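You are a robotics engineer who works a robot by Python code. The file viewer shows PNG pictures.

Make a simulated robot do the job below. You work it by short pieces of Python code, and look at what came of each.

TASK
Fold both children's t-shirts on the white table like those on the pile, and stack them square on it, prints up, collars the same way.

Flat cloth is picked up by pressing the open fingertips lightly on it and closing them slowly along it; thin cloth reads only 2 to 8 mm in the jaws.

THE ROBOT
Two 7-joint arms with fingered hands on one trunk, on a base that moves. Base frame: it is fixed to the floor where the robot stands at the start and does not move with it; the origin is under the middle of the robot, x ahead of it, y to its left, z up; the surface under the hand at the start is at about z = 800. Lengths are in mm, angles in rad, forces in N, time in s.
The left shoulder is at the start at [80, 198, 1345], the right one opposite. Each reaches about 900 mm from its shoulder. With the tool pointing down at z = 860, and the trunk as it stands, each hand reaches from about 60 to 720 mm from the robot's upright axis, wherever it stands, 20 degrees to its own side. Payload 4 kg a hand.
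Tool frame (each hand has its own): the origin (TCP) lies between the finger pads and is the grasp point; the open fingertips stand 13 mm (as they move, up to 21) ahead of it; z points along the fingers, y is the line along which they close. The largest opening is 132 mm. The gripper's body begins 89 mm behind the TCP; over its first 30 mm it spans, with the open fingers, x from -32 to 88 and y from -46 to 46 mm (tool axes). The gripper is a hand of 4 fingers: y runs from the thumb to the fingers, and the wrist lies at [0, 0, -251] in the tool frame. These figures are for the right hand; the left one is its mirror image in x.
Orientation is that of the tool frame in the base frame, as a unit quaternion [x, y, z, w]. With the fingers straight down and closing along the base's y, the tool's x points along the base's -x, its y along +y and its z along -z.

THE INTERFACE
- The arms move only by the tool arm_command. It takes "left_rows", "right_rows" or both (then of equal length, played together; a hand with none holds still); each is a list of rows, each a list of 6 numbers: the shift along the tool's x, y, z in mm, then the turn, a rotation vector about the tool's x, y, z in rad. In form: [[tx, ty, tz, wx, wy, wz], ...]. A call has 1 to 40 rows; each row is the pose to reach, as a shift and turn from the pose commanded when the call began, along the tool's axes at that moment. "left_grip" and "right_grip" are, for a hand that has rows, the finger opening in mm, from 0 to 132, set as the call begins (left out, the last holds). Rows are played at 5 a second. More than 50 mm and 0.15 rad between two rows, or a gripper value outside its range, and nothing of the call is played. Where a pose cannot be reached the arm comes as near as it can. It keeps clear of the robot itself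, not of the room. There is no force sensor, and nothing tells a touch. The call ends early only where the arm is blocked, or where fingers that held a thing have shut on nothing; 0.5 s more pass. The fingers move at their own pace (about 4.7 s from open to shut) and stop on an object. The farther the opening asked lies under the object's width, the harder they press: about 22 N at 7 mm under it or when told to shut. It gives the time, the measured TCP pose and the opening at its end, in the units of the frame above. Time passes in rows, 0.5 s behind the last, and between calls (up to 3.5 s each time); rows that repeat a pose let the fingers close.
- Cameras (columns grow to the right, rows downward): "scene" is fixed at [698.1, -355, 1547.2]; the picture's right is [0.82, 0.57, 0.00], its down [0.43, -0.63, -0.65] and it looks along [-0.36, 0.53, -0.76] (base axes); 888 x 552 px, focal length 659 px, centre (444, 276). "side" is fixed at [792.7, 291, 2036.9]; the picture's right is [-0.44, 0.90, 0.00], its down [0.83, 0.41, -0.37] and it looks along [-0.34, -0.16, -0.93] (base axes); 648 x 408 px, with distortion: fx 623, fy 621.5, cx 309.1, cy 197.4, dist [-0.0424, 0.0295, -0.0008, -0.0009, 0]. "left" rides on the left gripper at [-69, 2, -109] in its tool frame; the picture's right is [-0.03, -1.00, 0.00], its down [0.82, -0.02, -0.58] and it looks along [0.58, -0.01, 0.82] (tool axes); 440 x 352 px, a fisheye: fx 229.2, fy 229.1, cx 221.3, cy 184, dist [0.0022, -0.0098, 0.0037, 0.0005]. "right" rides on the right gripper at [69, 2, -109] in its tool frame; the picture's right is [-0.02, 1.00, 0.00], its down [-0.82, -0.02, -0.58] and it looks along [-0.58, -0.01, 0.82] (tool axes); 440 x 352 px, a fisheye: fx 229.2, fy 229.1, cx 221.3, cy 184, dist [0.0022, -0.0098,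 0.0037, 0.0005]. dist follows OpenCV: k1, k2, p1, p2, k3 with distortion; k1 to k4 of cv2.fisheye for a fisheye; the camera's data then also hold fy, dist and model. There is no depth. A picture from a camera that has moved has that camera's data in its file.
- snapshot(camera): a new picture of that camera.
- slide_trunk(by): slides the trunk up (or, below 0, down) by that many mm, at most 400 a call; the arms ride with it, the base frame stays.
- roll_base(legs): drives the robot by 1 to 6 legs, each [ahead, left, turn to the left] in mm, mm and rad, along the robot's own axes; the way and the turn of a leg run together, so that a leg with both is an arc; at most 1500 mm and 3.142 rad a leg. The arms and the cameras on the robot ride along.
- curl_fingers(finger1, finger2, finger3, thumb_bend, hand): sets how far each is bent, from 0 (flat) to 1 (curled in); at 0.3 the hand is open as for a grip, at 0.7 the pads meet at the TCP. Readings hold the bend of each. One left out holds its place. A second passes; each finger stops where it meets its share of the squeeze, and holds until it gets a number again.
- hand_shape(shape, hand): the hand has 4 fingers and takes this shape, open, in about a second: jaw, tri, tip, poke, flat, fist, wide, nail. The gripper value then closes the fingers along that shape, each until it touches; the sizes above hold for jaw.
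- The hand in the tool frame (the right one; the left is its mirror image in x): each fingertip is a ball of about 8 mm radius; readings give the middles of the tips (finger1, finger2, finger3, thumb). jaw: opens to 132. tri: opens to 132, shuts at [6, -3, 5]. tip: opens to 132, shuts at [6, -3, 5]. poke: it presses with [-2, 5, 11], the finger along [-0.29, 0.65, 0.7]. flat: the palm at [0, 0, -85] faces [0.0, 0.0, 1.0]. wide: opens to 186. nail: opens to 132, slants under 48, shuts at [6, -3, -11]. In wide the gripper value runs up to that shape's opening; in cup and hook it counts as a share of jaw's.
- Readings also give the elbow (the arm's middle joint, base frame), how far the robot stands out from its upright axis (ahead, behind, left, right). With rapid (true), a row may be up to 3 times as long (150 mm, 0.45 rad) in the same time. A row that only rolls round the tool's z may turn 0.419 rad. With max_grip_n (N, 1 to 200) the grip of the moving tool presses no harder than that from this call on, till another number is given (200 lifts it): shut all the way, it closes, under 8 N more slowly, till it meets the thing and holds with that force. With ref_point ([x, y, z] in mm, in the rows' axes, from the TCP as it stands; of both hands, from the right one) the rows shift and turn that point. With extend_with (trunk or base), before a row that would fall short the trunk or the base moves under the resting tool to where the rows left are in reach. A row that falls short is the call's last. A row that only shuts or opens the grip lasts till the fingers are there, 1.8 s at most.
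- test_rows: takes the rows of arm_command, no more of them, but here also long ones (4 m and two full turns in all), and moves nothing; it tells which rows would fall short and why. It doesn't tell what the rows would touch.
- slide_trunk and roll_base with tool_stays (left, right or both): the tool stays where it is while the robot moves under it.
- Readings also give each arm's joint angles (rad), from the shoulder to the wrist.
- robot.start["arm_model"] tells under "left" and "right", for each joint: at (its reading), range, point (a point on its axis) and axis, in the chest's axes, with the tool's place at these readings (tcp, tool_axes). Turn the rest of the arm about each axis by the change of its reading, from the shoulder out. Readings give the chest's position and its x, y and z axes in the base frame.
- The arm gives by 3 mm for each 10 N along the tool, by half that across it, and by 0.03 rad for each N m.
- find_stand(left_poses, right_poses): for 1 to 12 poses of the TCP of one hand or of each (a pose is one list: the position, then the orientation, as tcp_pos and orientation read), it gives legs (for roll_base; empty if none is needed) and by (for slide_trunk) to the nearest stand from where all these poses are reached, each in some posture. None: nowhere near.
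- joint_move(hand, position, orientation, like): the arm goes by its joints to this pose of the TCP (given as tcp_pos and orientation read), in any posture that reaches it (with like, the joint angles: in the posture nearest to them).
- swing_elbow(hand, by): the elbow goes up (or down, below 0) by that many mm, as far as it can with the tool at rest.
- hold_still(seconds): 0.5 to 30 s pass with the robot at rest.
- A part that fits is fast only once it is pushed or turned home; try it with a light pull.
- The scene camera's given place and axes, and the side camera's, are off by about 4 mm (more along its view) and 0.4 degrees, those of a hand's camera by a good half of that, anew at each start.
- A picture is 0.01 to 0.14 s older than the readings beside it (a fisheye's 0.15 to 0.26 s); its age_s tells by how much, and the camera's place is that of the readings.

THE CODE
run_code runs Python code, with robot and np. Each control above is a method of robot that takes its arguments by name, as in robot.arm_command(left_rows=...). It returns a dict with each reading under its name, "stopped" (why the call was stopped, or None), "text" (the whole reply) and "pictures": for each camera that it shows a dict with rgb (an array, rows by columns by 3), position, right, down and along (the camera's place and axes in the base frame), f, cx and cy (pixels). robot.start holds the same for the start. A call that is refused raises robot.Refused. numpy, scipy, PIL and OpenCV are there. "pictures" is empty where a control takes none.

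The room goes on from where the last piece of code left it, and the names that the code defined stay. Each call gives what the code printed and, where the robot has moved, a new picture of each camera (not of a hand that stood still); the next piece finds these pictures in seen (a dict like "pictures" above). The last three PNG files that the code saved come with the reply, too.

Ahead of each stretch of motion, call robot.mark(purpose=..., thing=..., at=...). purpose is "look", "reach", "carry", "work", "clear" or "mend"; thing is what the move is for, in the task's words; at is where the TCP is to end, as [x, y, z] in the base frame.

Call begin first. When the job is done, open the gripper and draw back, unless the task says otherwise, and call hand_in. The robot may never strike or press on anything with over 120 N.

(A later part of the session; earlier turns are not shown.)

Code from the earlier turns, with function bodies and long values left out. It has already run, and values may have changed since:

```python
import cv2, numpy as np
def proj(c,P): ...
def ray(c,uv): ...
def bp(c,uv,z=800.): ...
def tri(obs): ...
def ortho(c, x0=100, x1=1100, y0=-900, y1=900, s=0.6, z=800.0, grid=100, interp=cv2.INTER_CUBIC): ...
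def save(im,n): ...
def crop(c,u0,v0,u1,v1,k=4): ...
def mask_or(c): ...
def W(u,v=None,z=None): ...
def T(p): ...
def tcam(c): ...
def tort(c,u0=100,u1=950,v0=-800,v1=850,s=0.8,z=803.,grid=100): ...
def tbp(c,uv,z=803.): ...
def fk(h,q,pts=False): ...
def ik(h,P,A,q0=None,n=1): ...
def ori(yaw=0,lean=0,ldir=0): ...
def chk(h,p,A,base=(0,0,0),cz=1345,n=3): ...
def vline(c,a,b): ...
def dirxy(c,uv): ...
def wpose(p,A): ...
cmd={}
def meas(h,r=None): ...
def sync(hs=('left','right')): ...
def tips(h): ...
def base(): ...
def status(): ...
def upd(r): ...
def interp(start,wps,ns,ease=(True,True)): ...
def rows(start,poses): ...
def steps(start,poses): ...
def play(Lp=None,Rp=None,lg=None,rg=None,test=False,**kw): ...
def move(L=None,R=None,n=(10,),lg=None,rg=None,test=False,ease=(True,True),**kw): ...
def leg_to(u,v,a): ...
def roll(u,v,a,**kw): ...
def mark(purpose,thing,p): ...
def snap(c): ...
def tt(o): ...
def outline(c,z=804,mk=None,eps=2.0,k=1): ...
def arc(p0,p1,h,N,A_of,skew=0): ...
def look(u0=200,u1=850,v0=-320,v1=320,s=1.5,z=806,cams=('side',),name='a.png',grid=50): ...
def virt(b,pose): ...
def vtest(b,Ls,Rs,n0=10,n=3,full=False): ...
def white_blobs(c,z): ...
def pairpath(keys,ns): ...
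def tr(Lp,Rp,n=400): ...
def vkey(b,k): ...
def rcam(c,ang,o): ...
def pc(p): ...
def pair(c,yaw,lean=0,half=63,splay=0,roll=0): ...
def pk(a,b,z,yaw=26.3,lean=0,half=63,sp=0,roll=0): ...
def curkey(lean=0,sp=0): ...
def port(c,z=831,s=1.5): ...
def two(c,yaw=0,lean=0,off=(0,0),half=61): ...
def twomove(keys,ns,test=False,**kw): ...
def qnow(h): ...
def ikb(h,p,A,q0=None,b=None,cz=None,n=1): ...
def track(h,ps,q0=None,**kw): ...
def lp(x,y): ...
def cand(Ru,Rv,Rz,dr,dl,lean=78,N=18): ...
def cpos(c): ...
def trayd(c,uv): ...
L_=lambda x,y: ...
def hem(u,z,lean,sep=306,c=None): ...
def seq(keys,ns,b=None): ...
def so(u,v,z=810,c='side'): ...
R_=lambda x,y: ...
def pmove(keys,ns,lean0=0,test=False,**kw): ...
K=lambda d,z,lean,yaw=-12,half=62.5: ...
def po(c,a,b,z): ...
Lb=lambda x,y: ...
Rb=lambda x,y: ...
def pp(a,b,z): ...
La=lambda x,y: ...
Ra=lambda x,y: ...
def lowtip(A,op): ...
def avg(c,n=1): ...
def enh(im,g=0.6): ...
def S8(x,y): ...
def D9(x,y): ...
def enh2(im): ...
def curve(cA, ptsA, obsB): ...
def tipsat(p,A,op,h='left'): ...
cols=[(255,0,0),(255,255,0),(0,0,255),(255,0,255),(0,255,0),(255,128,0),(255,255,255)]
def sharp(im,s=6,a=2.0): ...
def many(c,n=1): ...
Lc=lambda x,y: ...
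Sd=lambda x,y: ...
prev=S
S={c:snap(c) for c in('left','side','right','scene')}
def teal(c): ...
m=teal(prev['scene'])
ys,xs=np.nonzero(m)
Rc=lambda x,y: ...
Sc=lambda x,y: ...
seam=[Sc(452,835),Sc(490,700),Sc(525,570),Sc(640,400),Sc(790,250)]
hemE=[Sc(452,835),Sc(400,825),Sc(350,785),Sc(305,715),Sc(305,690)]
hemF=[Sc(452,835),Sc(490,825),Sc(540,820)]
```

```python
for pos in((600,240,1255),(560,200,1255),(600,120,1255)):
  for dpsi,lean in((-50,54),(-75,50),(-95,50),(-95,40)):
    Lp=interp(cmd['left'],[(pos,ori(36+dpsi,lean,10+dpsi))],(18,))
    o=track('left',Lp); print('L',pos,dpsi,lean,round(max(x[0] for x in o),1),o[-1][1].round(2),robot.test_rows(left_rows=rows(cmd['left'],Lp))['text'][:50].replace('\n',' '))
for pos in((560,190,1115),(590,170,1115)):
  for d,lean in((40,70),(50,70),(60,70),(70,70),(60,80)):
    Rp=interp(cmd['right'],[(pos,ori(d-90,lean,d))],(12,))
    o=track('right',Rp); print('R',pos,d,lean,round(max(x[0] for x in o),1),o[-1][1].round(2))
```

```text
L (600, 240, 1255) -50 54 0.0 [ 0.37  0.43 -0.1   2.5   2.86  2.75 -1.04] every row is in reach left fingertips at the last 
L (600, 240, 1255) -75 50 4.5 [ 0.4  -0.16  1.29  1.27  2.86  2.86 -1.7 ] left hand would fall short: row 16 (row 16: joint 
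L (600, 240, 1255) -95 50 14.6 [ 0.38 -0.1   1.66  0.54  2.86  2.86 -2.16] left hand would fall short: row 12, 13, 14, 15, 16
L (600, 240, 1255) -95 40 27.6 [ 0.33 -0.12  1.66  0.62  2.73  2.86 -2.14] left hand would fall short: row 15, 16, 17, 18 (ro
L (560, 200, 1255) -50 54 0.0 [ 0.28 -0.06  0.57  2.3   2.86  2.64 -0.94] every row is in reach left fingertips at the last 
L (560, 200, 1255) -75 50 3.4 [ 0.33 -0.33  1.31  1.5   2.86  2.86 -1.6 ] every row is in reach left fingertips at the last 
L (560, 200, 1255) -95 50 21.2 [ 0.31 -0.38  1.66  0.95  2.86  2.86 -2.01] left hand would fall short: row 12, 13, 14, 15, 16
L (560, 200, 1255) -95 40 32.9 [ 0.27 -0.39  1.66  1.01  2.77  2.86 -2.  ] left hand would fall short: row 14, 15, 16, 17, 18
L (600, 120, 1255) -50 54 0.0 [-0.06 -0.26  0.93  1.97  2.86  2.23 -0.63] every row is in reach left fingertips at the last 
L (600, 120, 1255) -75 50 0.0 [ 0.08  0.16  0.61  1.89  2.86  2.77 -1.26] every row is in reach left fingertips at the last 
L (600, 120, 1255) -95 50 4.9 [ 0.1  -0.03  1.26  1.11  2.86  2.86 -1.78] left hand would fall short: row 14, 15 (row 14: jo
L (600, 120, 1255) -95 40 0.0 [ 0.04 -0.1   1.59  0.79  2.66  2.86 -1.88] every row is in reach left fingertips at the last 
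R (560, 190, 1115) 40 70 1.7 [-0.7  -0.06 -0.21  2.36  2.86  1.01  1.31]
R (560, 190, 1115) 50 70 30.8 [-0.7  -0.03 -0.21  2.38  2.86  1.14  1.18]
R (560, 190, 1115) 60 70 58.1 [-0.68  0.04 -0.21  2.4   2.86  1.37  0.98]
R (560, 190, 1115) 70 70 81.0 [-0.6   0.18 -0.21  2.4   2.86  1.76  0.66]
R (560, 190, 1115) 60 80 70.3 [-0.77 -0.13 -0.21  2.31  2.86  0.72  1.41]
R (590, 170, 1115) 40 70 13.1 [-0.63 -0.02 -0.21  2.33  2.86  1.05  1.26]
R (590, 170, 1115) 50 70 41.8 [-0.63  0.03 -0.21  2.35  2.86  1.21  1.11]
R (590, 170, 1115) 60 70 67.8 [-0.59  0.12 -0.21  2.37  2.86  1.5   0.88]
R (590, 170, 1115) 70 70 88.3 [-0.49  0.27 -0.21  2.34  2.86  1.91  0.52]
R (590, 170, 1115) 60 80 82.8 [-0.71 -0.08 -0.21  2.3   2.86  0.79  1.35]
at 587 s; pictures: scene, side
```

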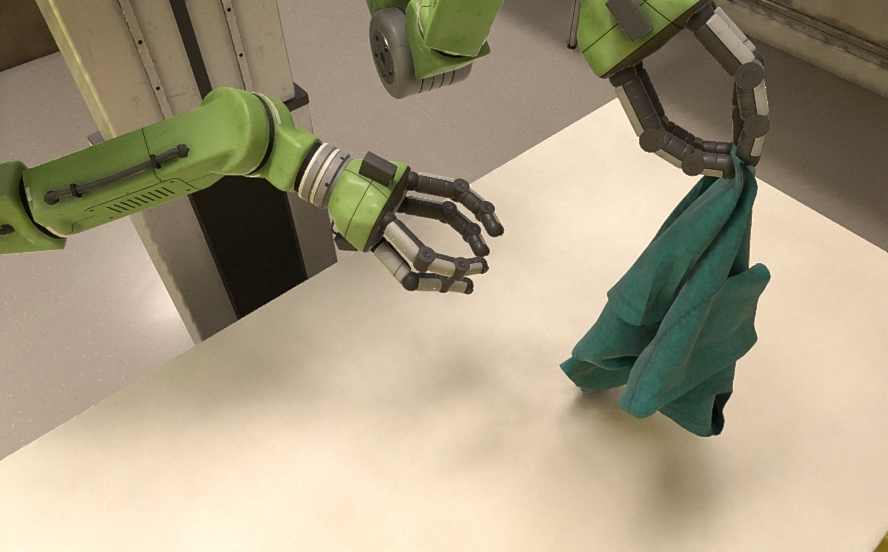

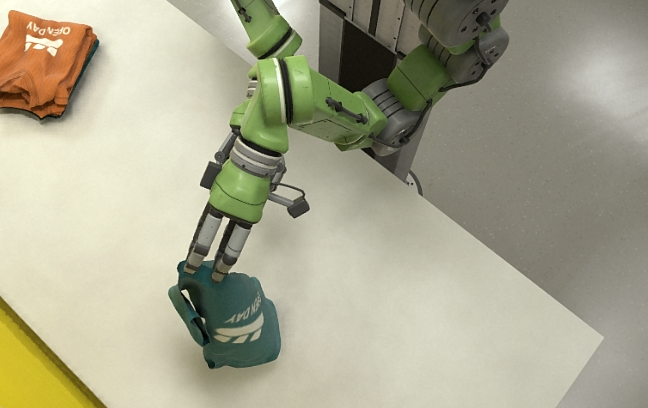

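```python
for pos,dpsi,lean,rl in(((600,140,1258),-72,50,-20),((590,150,1258),-68,52,-25)):
    AL=ori(36+dpsi+rl,lean,10+dpsi)
    Lp=interp(cmd['left'],[(pos,AL)],(18,)); Rp=interp(cmd['right'],[((450,75,1140),ori(-57,70,33))],(18,))
    print(tr(Lp,Rp),steps(cmd['left'],Lp),np.degrees(np.arctan2(AL[1,0],AL[0,0])).round(),AL[:,0].round(2))
    Rq=interp(Rp[-1],[((545,135,1115),ori(-57,70,33))],(6,)); print(tr(Lp+[Lp[-1]]*6,Rp+Rq))
A_=cmd['left'][1]; print(np.degrees(np.arctan2(A_[1,0],A_[0,0])).round(),A_[:,0].round(2))
```

```text
every row is in reach (np.float64(7.8154468567377195), 0.1208008357687226) -148.0 [-0.85 -0.53  0.08]
every row is in reach
every row is in reach (np.float64(7.223321796364953), 0.12001035073218125) -147.0 [-0.84 -0.54  0.01]
every row is in reach
-64.0 [ 0.41 -0.84  0.35]
at 587 s; pictures: scene, side
```

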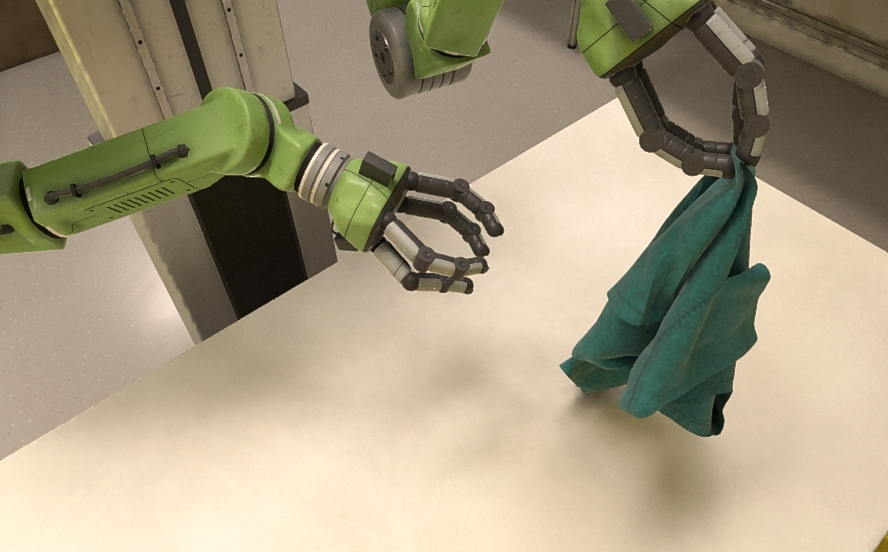

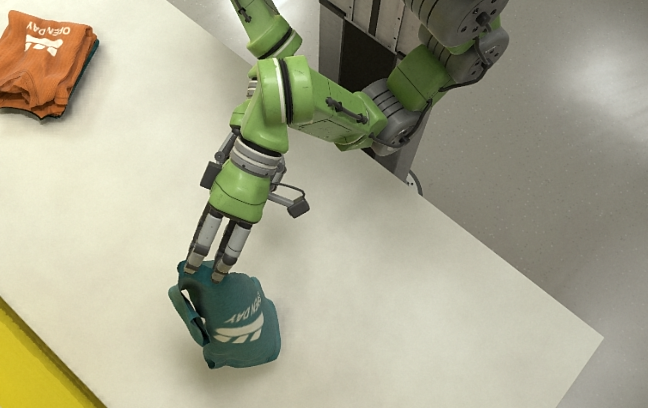

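```python
AL=ori(36-72-26,50,10-72)
Lp=interp(cmd['left'],[((600,140,1258),AL)],(19,)); Rp=interp(cmd['right'],[((450,75,1140),ori(-57,70,33))],(19,))
t_=tr(Lp,Rp); print(t_,steps(cmd['left'],Lp))
if 'short' not in t_:
    mark('reach','teal t-shirt, turn its hem corner to the right hand',(545,135,1115))
    play(Lp,Rp,rg=30); status()
```

```text
every row is in reach (np.float64(7.401672457495355), 0.12100586212412384)
t 590.7 stopped None base [ 9.7736e+01  6.9266e+01 -1.0000e-03] chest z 1418.9
left [ 600.5  142.  1258.2] err [0.5 2.  0.2] 0.004 grip 0.0 tipz [1246.  1246.4 1257.9 1257. ] q [ 0.13  0.18  0.6   1.92  2.82  2.84 -1.74]
right [ 449.9   76.7 1139.8] err [-0.1  1.7 -0.2] 0.005 grip 29.7 tipz [1121.  1154.7 1155.8 1121.6] q [-0.77 -0.96  0.42  2.45  2.64  0.83  1.64]
at 591 s; pictures: scene, right, left, side
```

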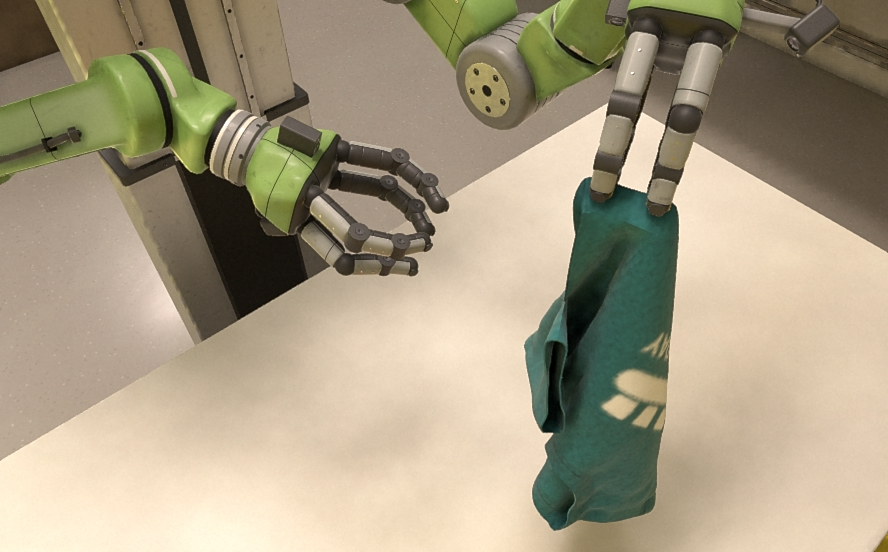

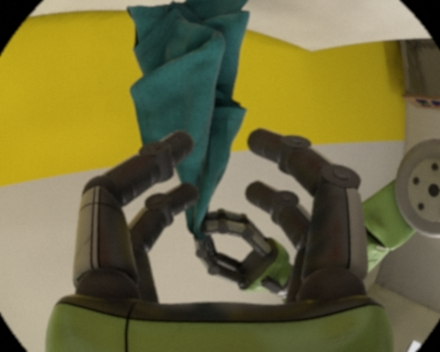

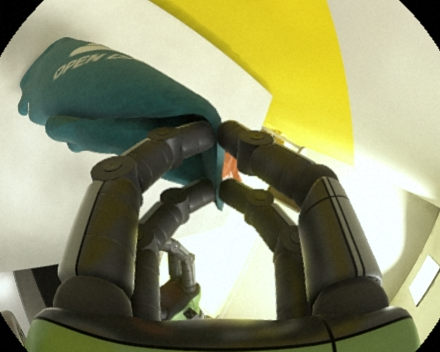

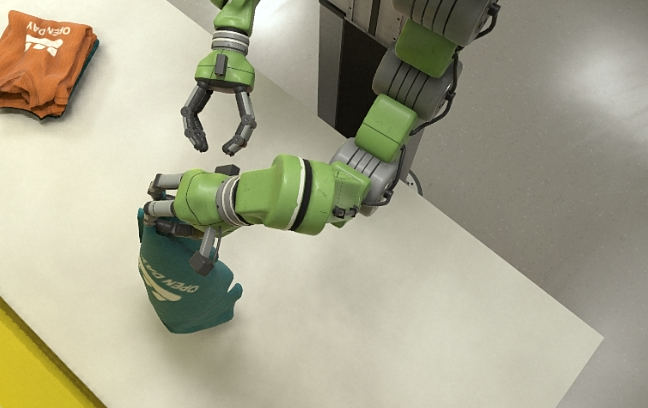

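```python
S={c:snap(c) for c in('left','side','right','scene')}
save(enh(crop(S['right'],130,0,330,280,5),0.55),'a.png'); save(enh(crop(S['scene'],440,100,760,500,3.5)),'b.png'); save(enh(crop(S['left'],0,0,440,352,2.5)),'c.png')
```

```text
at 592 s; pictures: a.png, b.png, c.png
```

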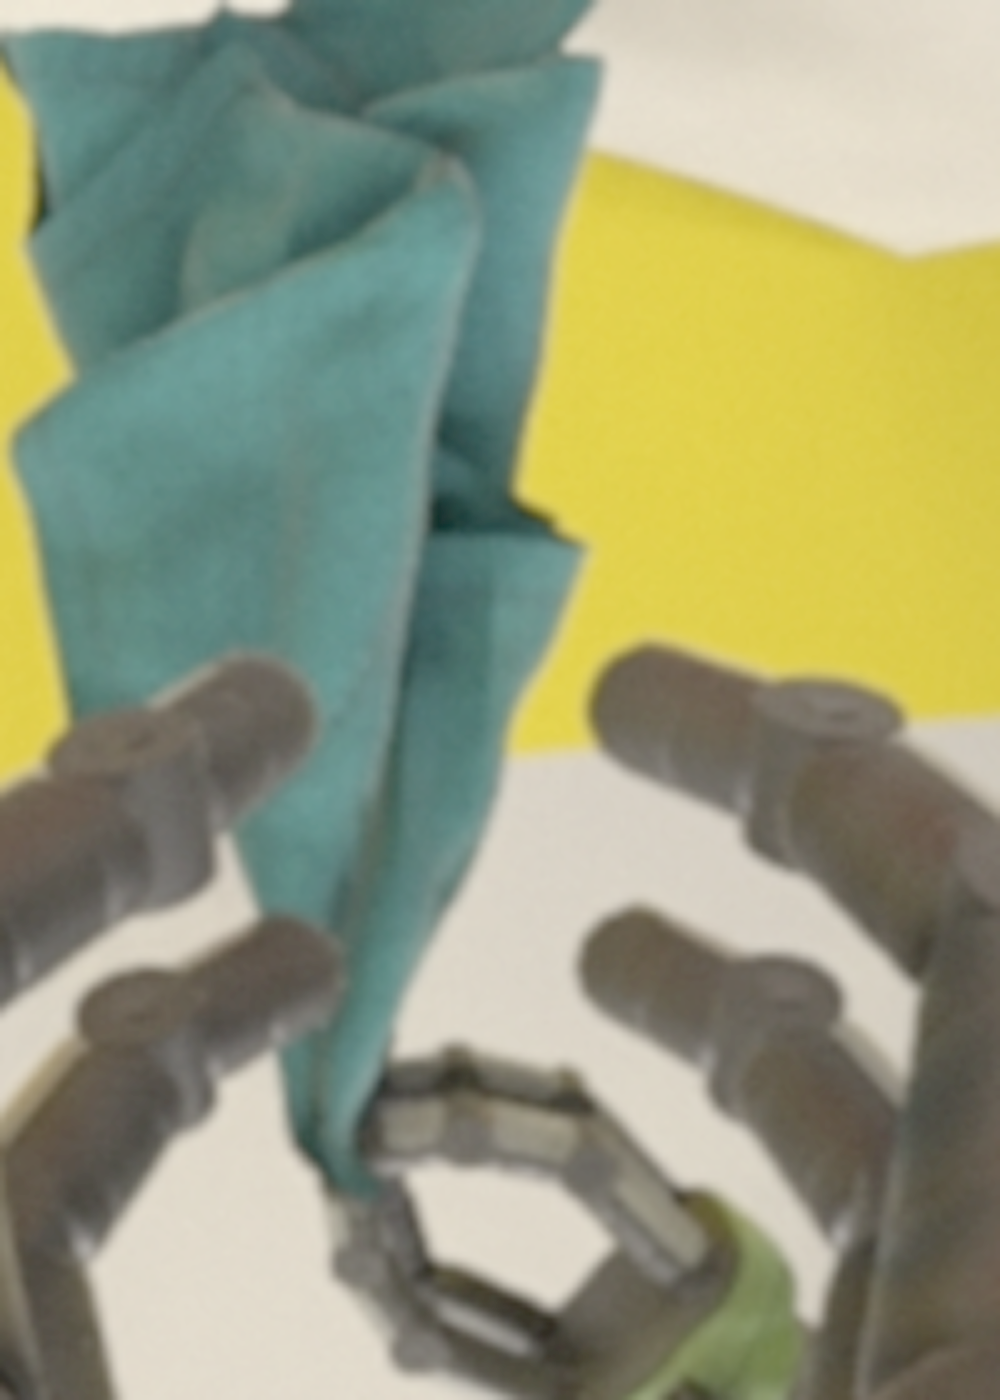

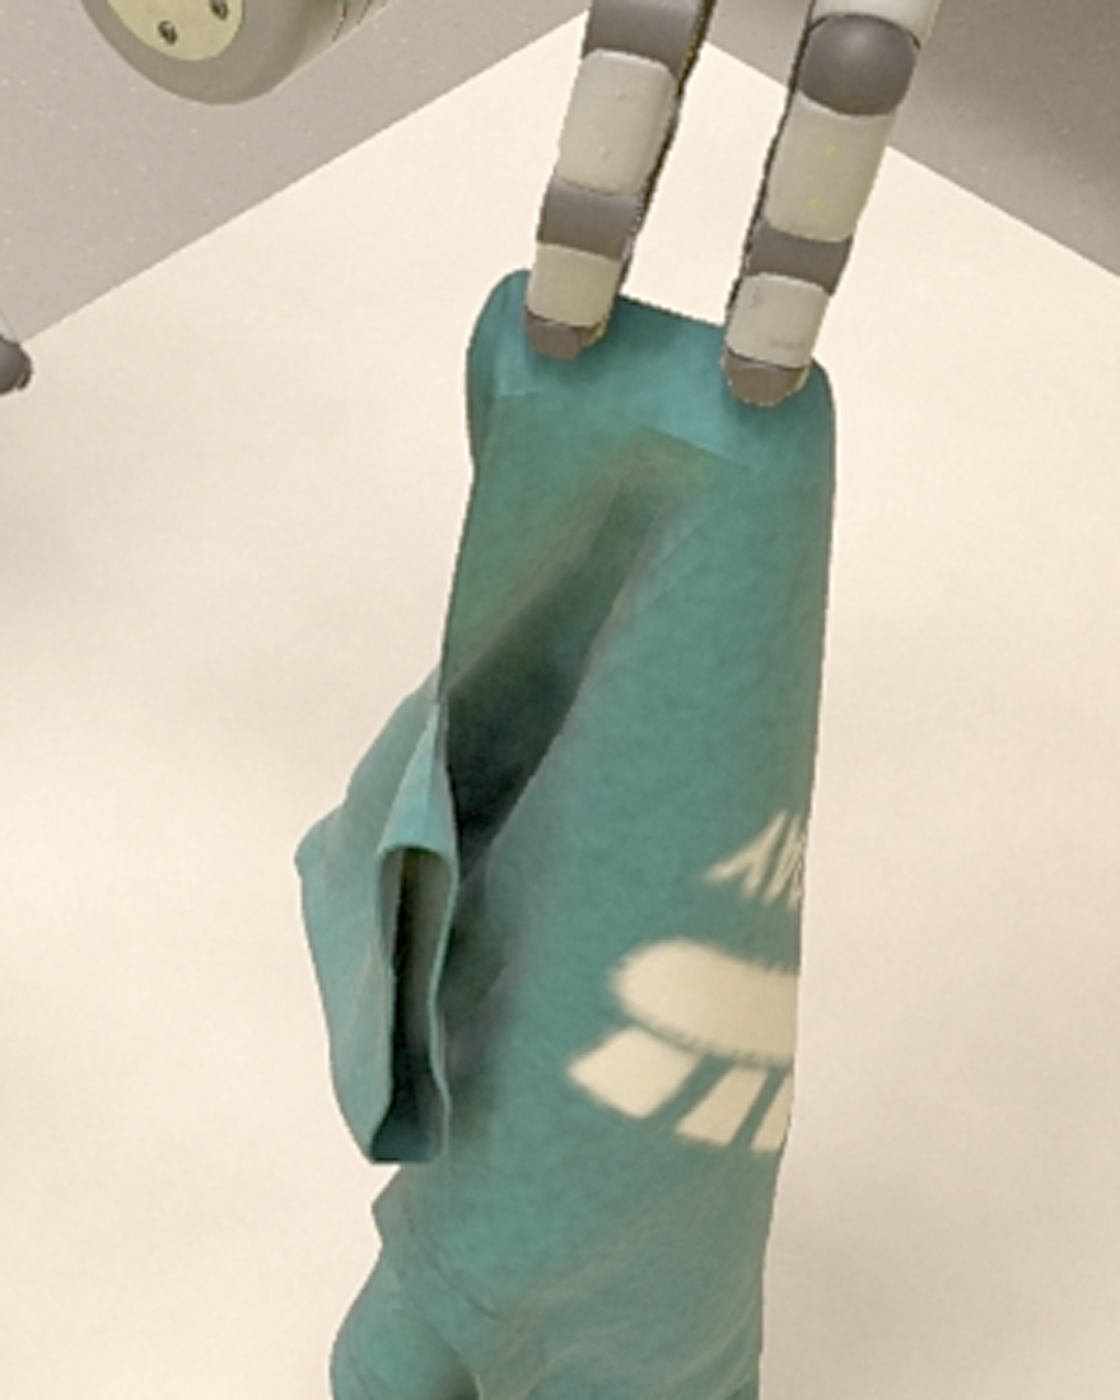

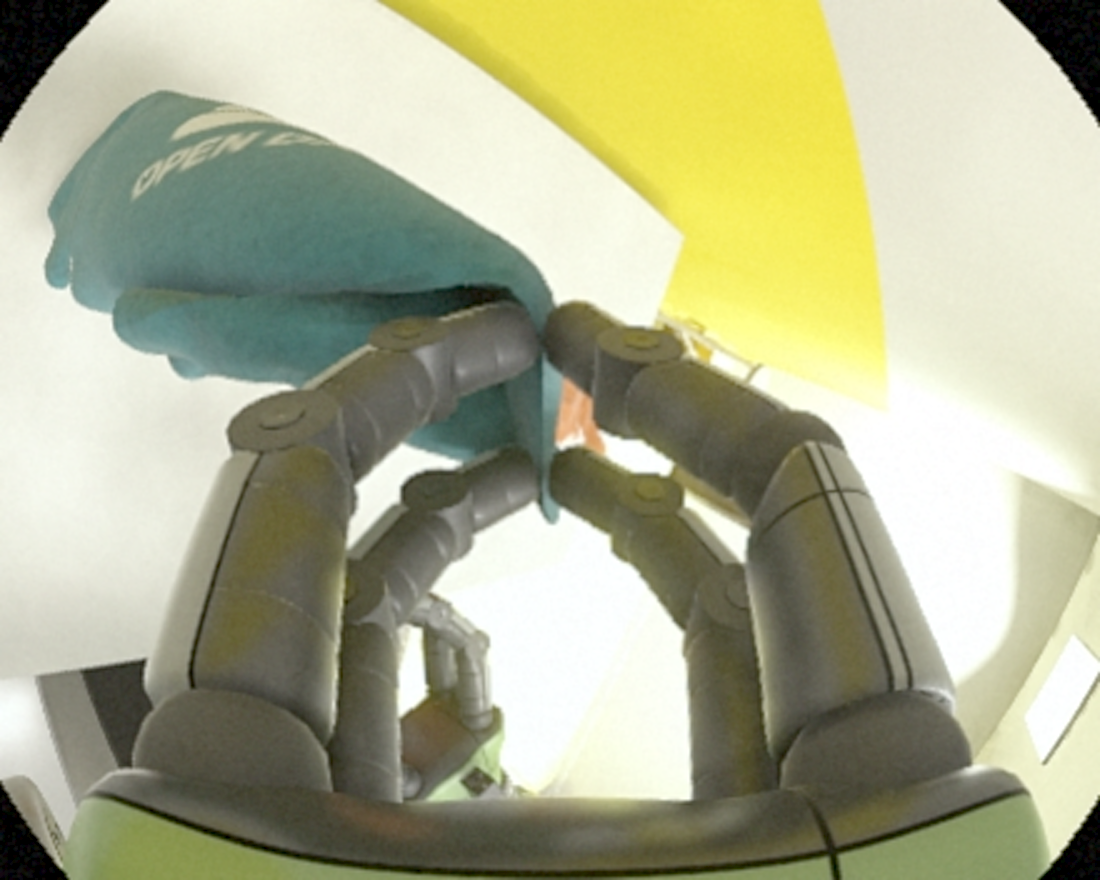

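```python
S={c:snap(c) for c in('left','side','right','scene')}
Rc=lambda x,y:(S['right'],(130+(x+.5)/5-.5,(y+.5)/5-.5))
im=enh(crop(S['left'],10,80,160,190,8)).copy()
o=cpos(S['right'])
for c_,p_ in zip(cols,((585,545),(430,535),(515,495),(510,720),(490,580))):
    d=trayd(*Rc(*p_))
    for t in range(200,340,10):
        X=o+t*d; uv=np.ravel(proj(S['left'],W(X))); q=(int((uv[0]-10+.5)*8),int((uv[1]-80+.5)*8)); cv2.circle(im,q,3,c_,-1)
        if t%20==0: cv2.putText(im,str(t),(q[0]+4,q[1]),0,0.45,c_,1)
    print(p_,[(t,(o+t*d).round().tolist()) for t in(220,260,300)])
save(im,'a.png'); save(sharp(crop(S['right'],180,70,270,210,9),8,2.0),'b.png'); save(enh(crop(S['side'],120,190,260,340,7)),'c.png')
```

```text
(585, 545) [(220, [516.0, 146.0, 1099.0]), (260, [547.0, 171.0, 1096.0]), (300, [578.0, 196.0, 1093.0])]
(430, 535) [(220, [532.0, 122.0, 1096.0]), (260, [566.0, 143.0, 1093.0]), (300, [601.0, 163.0, 1090.0])]
(515, 495) [(220, [523.0, 135.0, 1089.0]), (260, [555.0, 158.0, 1085.0]), (300, [588.0, 181.0, 1080.0])]
(510, 720) [(220, [524.0, 134.0, 1132.0]), (260, [557.0, 157.0, 1136.0]), (300, [590.0, 180.0, 1139.0])]
(490, 580) [(220, [527.0, 132.0, 1105.0]), (260, [560.0, 154.0, 1104.0]), (300, [593.0, 176.0, 1102.0])]
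at 592 s; pictures: a.png, b.png, c.png
```

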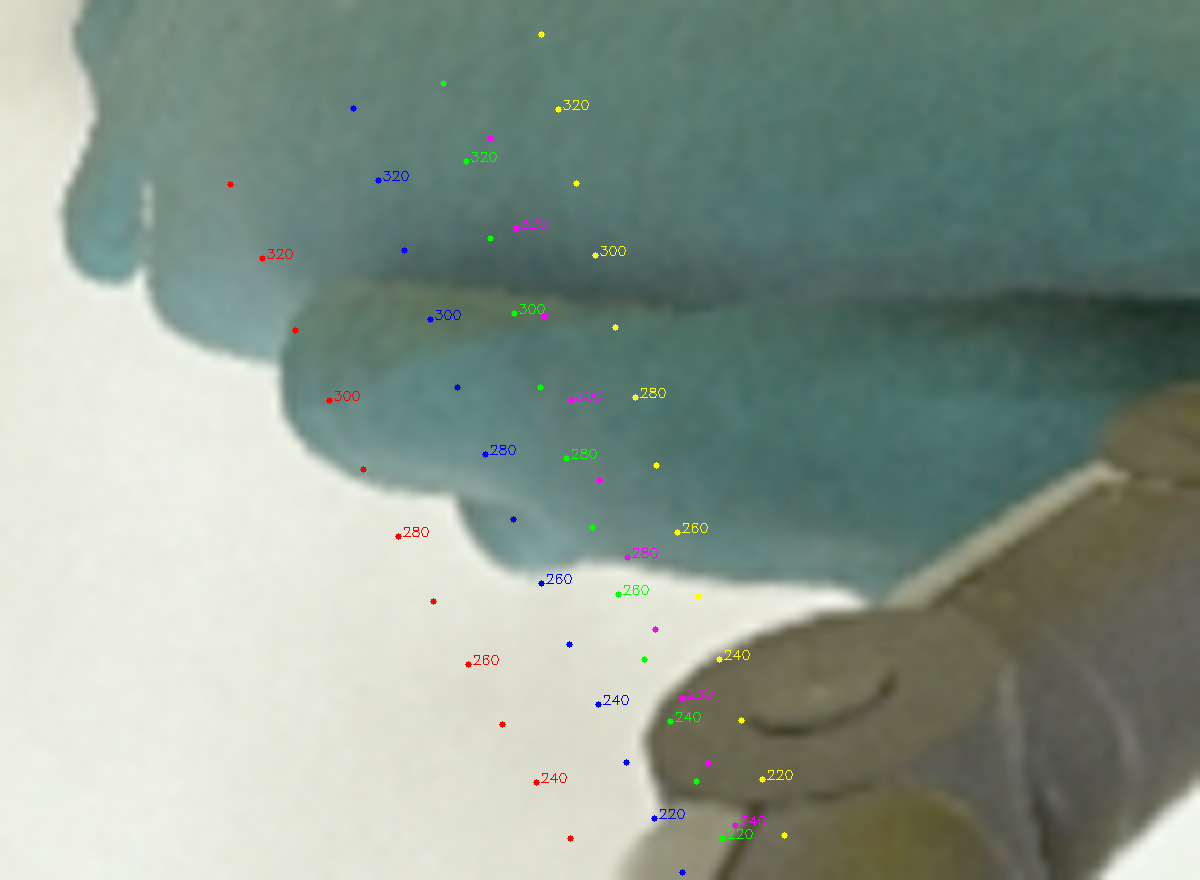

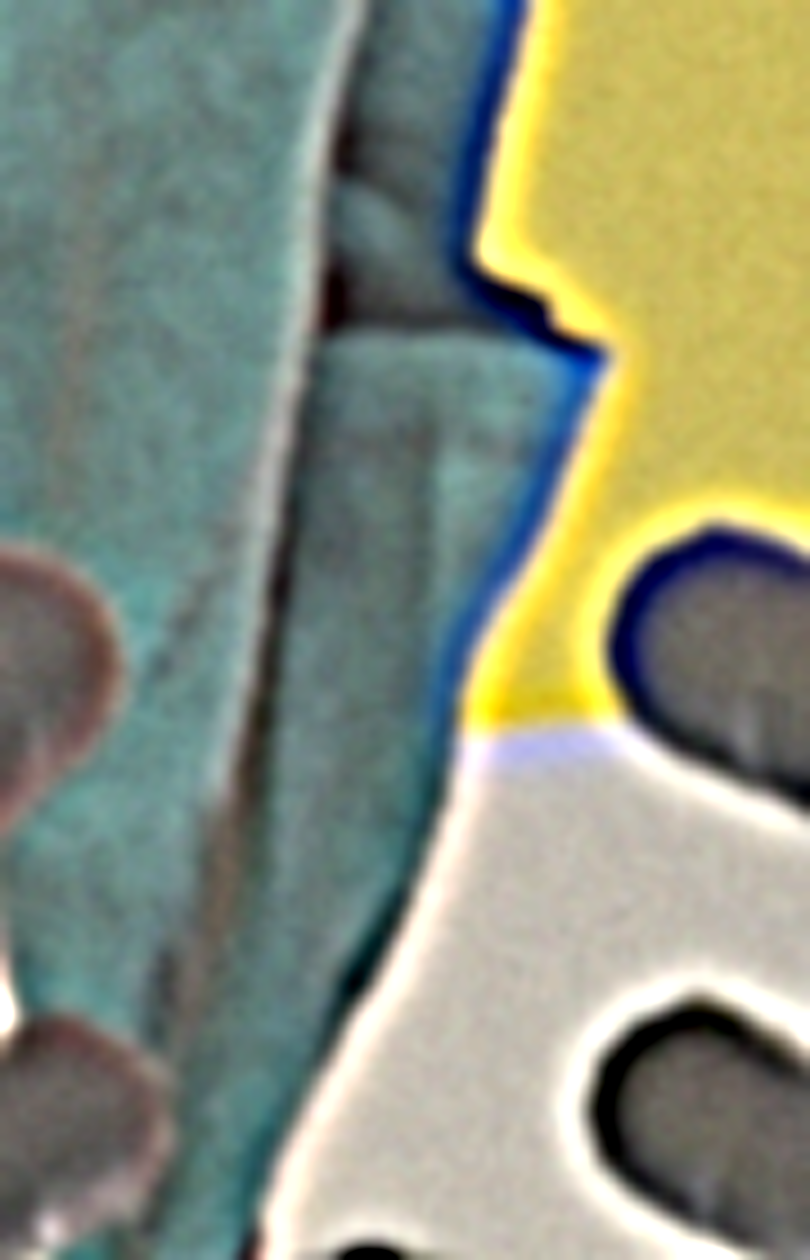

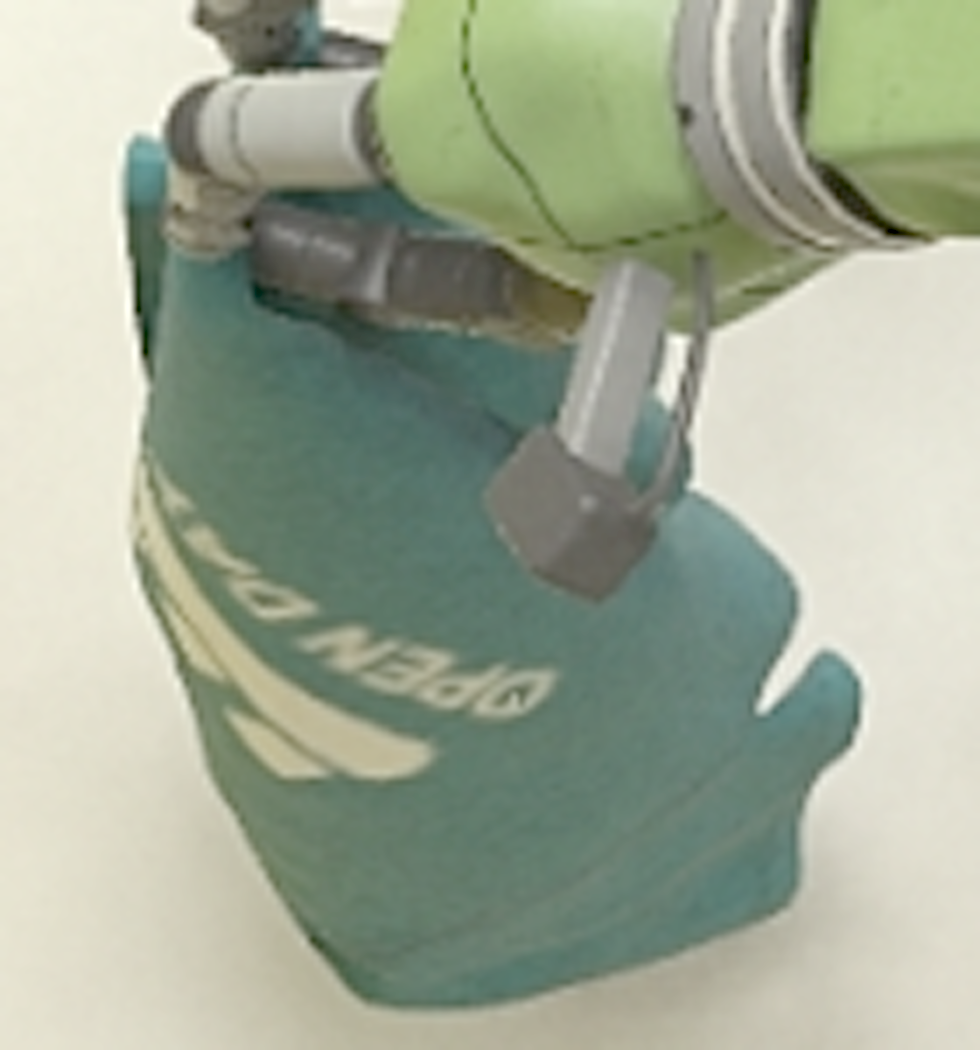

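```python
AL=ori(36-74+10,50,10-74); print(np.degrees(np.arctan2(AL[1,0],AL[0,0])).round(),AL[:,0].round(2))
Lp=interp(cmd['left'],[((598,138,1258),AL)],(8,)); t_=robot.test_rows(left_rows=rows(cmd['left'],Lp))['text']; print(t_[:80],steps(cmd['left'],Lp))
if t_.startswith('every'):
    play(Lp,None); status()
```

```text
-129.0 [-0.56 -0.69  0.45]
every row is in reach
left fingertips at the last pose, as now bent (base frame) (np.float64(0.4853072713065002), 0.1047928984270535)
t 594.2 stopped None base [ 9.7736e+01  6.9266e+01 -1.0000e-03] chest z 1418.9
left [ 597.9  139.9 1257.4] err [-0.1  1.9 -0.6] 0.004 grip 0.0 tipz [1238.9 1255.1 1264.1 1247.1] q [ 0.13  0.18  0.61  1.9   2.8   2.88 -1.17]
right [ 449.9   76.9 1139.8] err [-0.1  1.9 -0.2] 0.004 grip 29.7 tipz [1121.  1154.7 1155.9 1121.6] q [-0.77 -0.96  0.42  2.45  2.64  0.83  1.64]
at 594 s; pictures: scene, left, side
```

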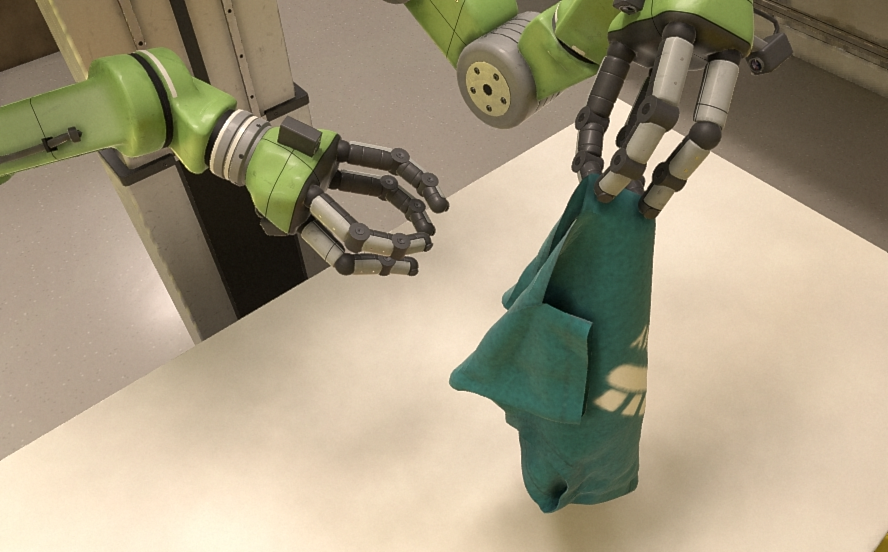

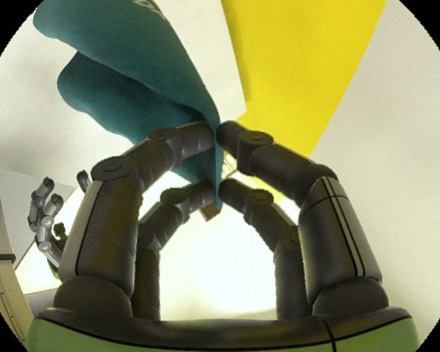

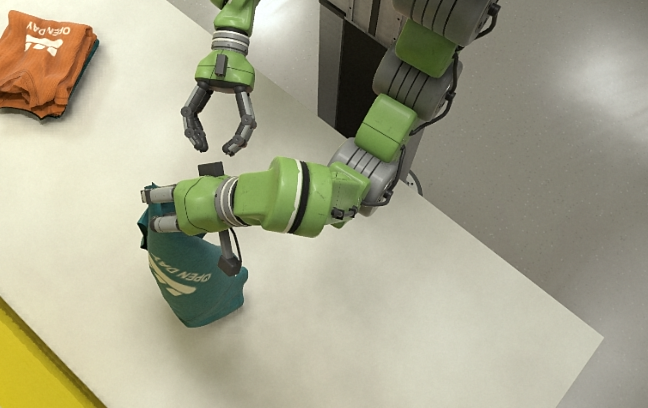

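```python
S={c:snap(c) for c in('left','side','right','scene')}
save(sharp(crop(S['right'],140,20,290,240,6),8,1.5),'a.png'); save(enh(crop(S['scene'],460,150,720,480,4)),'b.png'); save(enh(crop(S['left'],0,20,240,220,5)),'c.png')
```

```text
at 595 s; pictures: a.png, b.png, c.png
```

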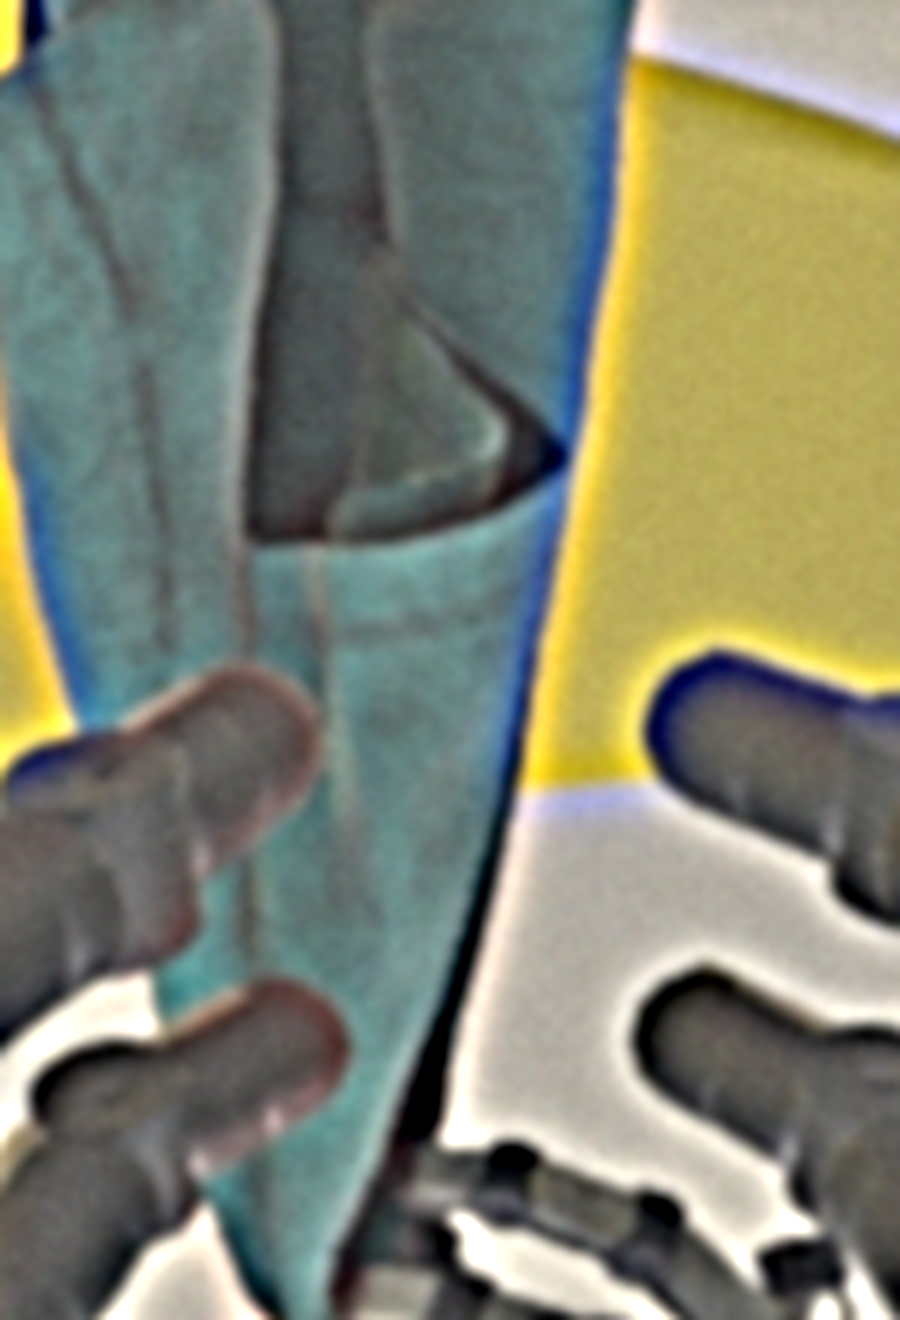

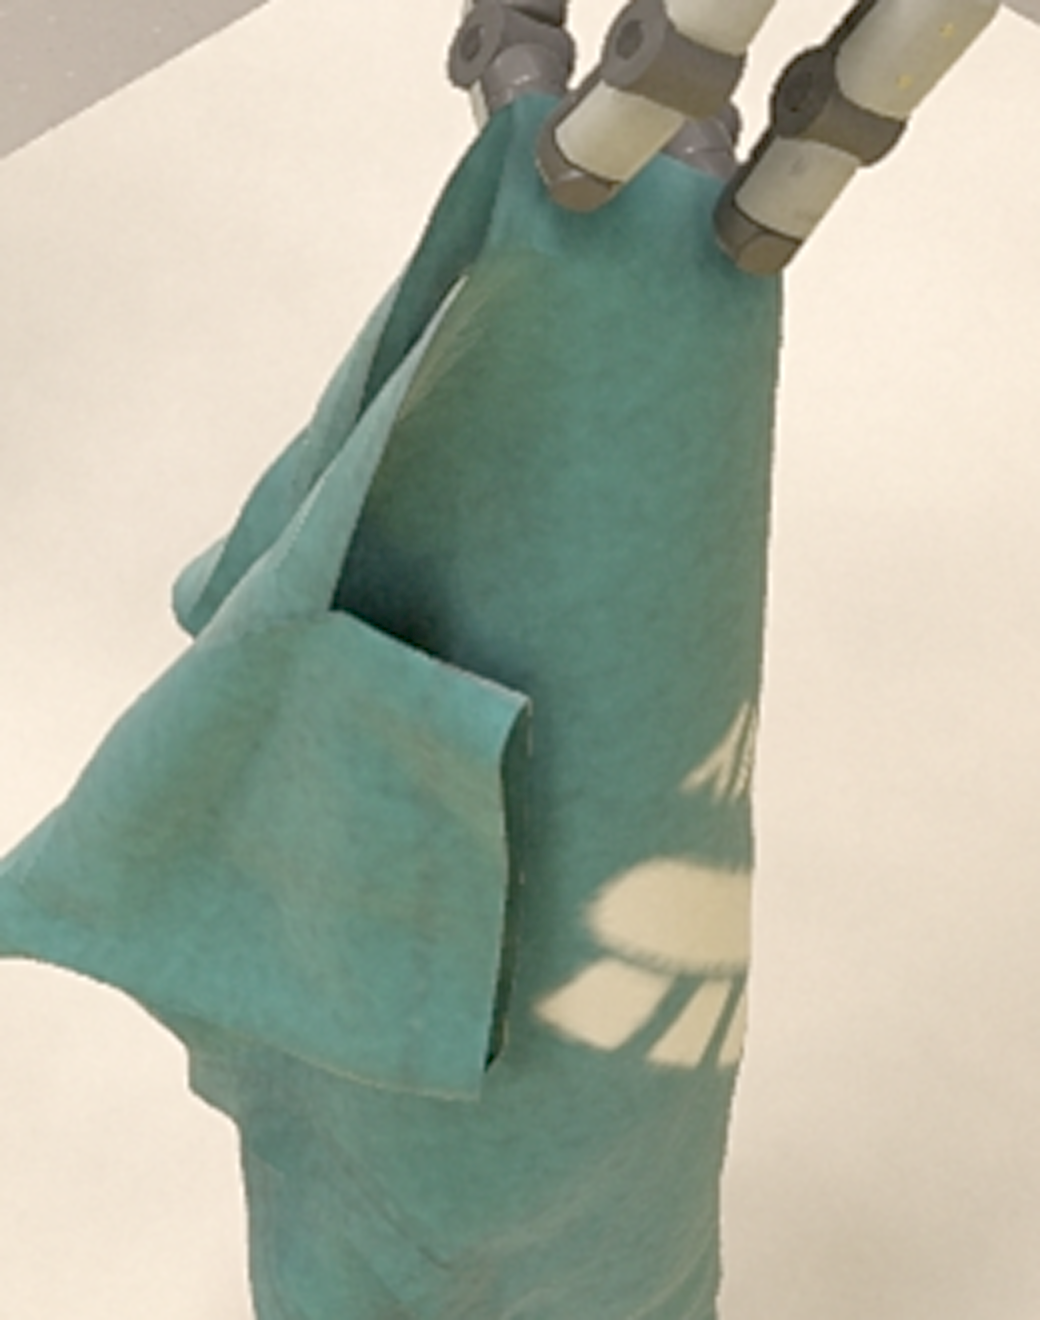

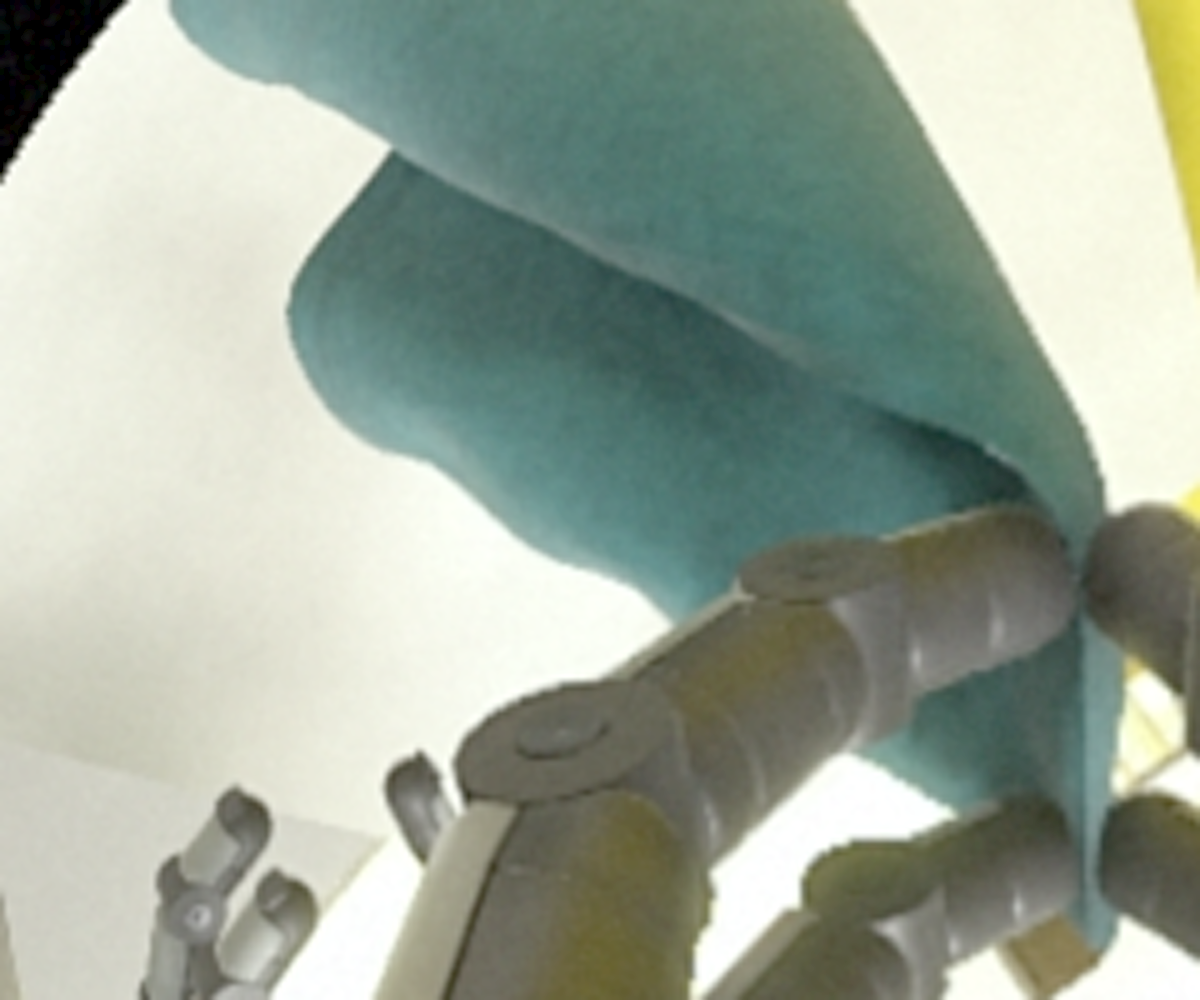

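```python
S={c:snap(c) for c in('left','side','right','scene')}
Rc=lambda x,y:(S['right'],(140+(x+.5)/6-.5,20+(y+.5)/6-.5))
o=cpos(S['right'])
ims=[]
for cam,(x0,y0,x1,y1,k) in(('scene',(470,220,580,350,9)),('left',(40,40,170,160,8))):
    im=enh(crop(S[cam],x0,y0,x1,y1,k)).copy()
    for c_,p_ in zip(cols,((315,545),(565,470),(245,545),(440,530),(345,800),(245,400),(245,700))):
        d=trayd(*Rc(*p_))
        for t in range(170,300,10):
            X=o+t*d; uv=np.ravel(proj(S[cam],W(X))); q=(int((uv[0]-x0+.5)*k),int((uv[1]-y0+.5)*k)); cv2.circle(im,q,3,c_,-1)
            if t%20==0: cv2.putText(im,str(t),(q[0]+4,q[1]),0,0.45,c_,1)
        if cam=='left': print(p_,[(t,(o+t*d).round().tolist()) for t in(200,240,280)])
    ims.append(im)
save(ims[0],'a.png'); save(ims[1],'b.png'); save(sharp(crop(S['right'],140,20,290,240,6),8,1.5),'c.png')
```

```text
(315, 545) [(200, [525.0, 94.0, 1100.0]), (240, [561.0, 111.0, 1098.0]), (280, [597.0, 128.0, 1096.0])]
(565, 470) [(200, [506.0, 124.0, 1091.0]), (240, [538.0, 148.0, 1086.0]), (280, [571.0, 171.0, 1082.0])]
(245, 545) [(200, [529.0, 85.0, 1100.0]), (240, [566.0, 100.0, 1097.0]), (280, [603.0, 115.0, 1095.0])]
(440, 530) [(200, [516.0, 110.0, 1099.0]), (240, [551.0, 130.0, 1096.0]), (280, [585.0, 150.0, 1093.0])]
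(345, 800) [(200, [523.0, 96.0, 1138.0]), (240, [558.0, 114.0, 1143.0]), (280, [594.0, 131.0, 1147.0])]
(245, 400) [(200, [526.0, 84.0, 1079.0]), (240, [563.0, 99.0, 1072.0]), (280, [599.0, 115.0, 1066.0])]
(245, 700) [(200, [529.0, 84.0, 1122.0]), (240, [566.0, 99.0, 1124.0]), (280, [603.0, 114.0, 1126.0])]
at 595 s; pictures: a.png, b.png, c.png
```

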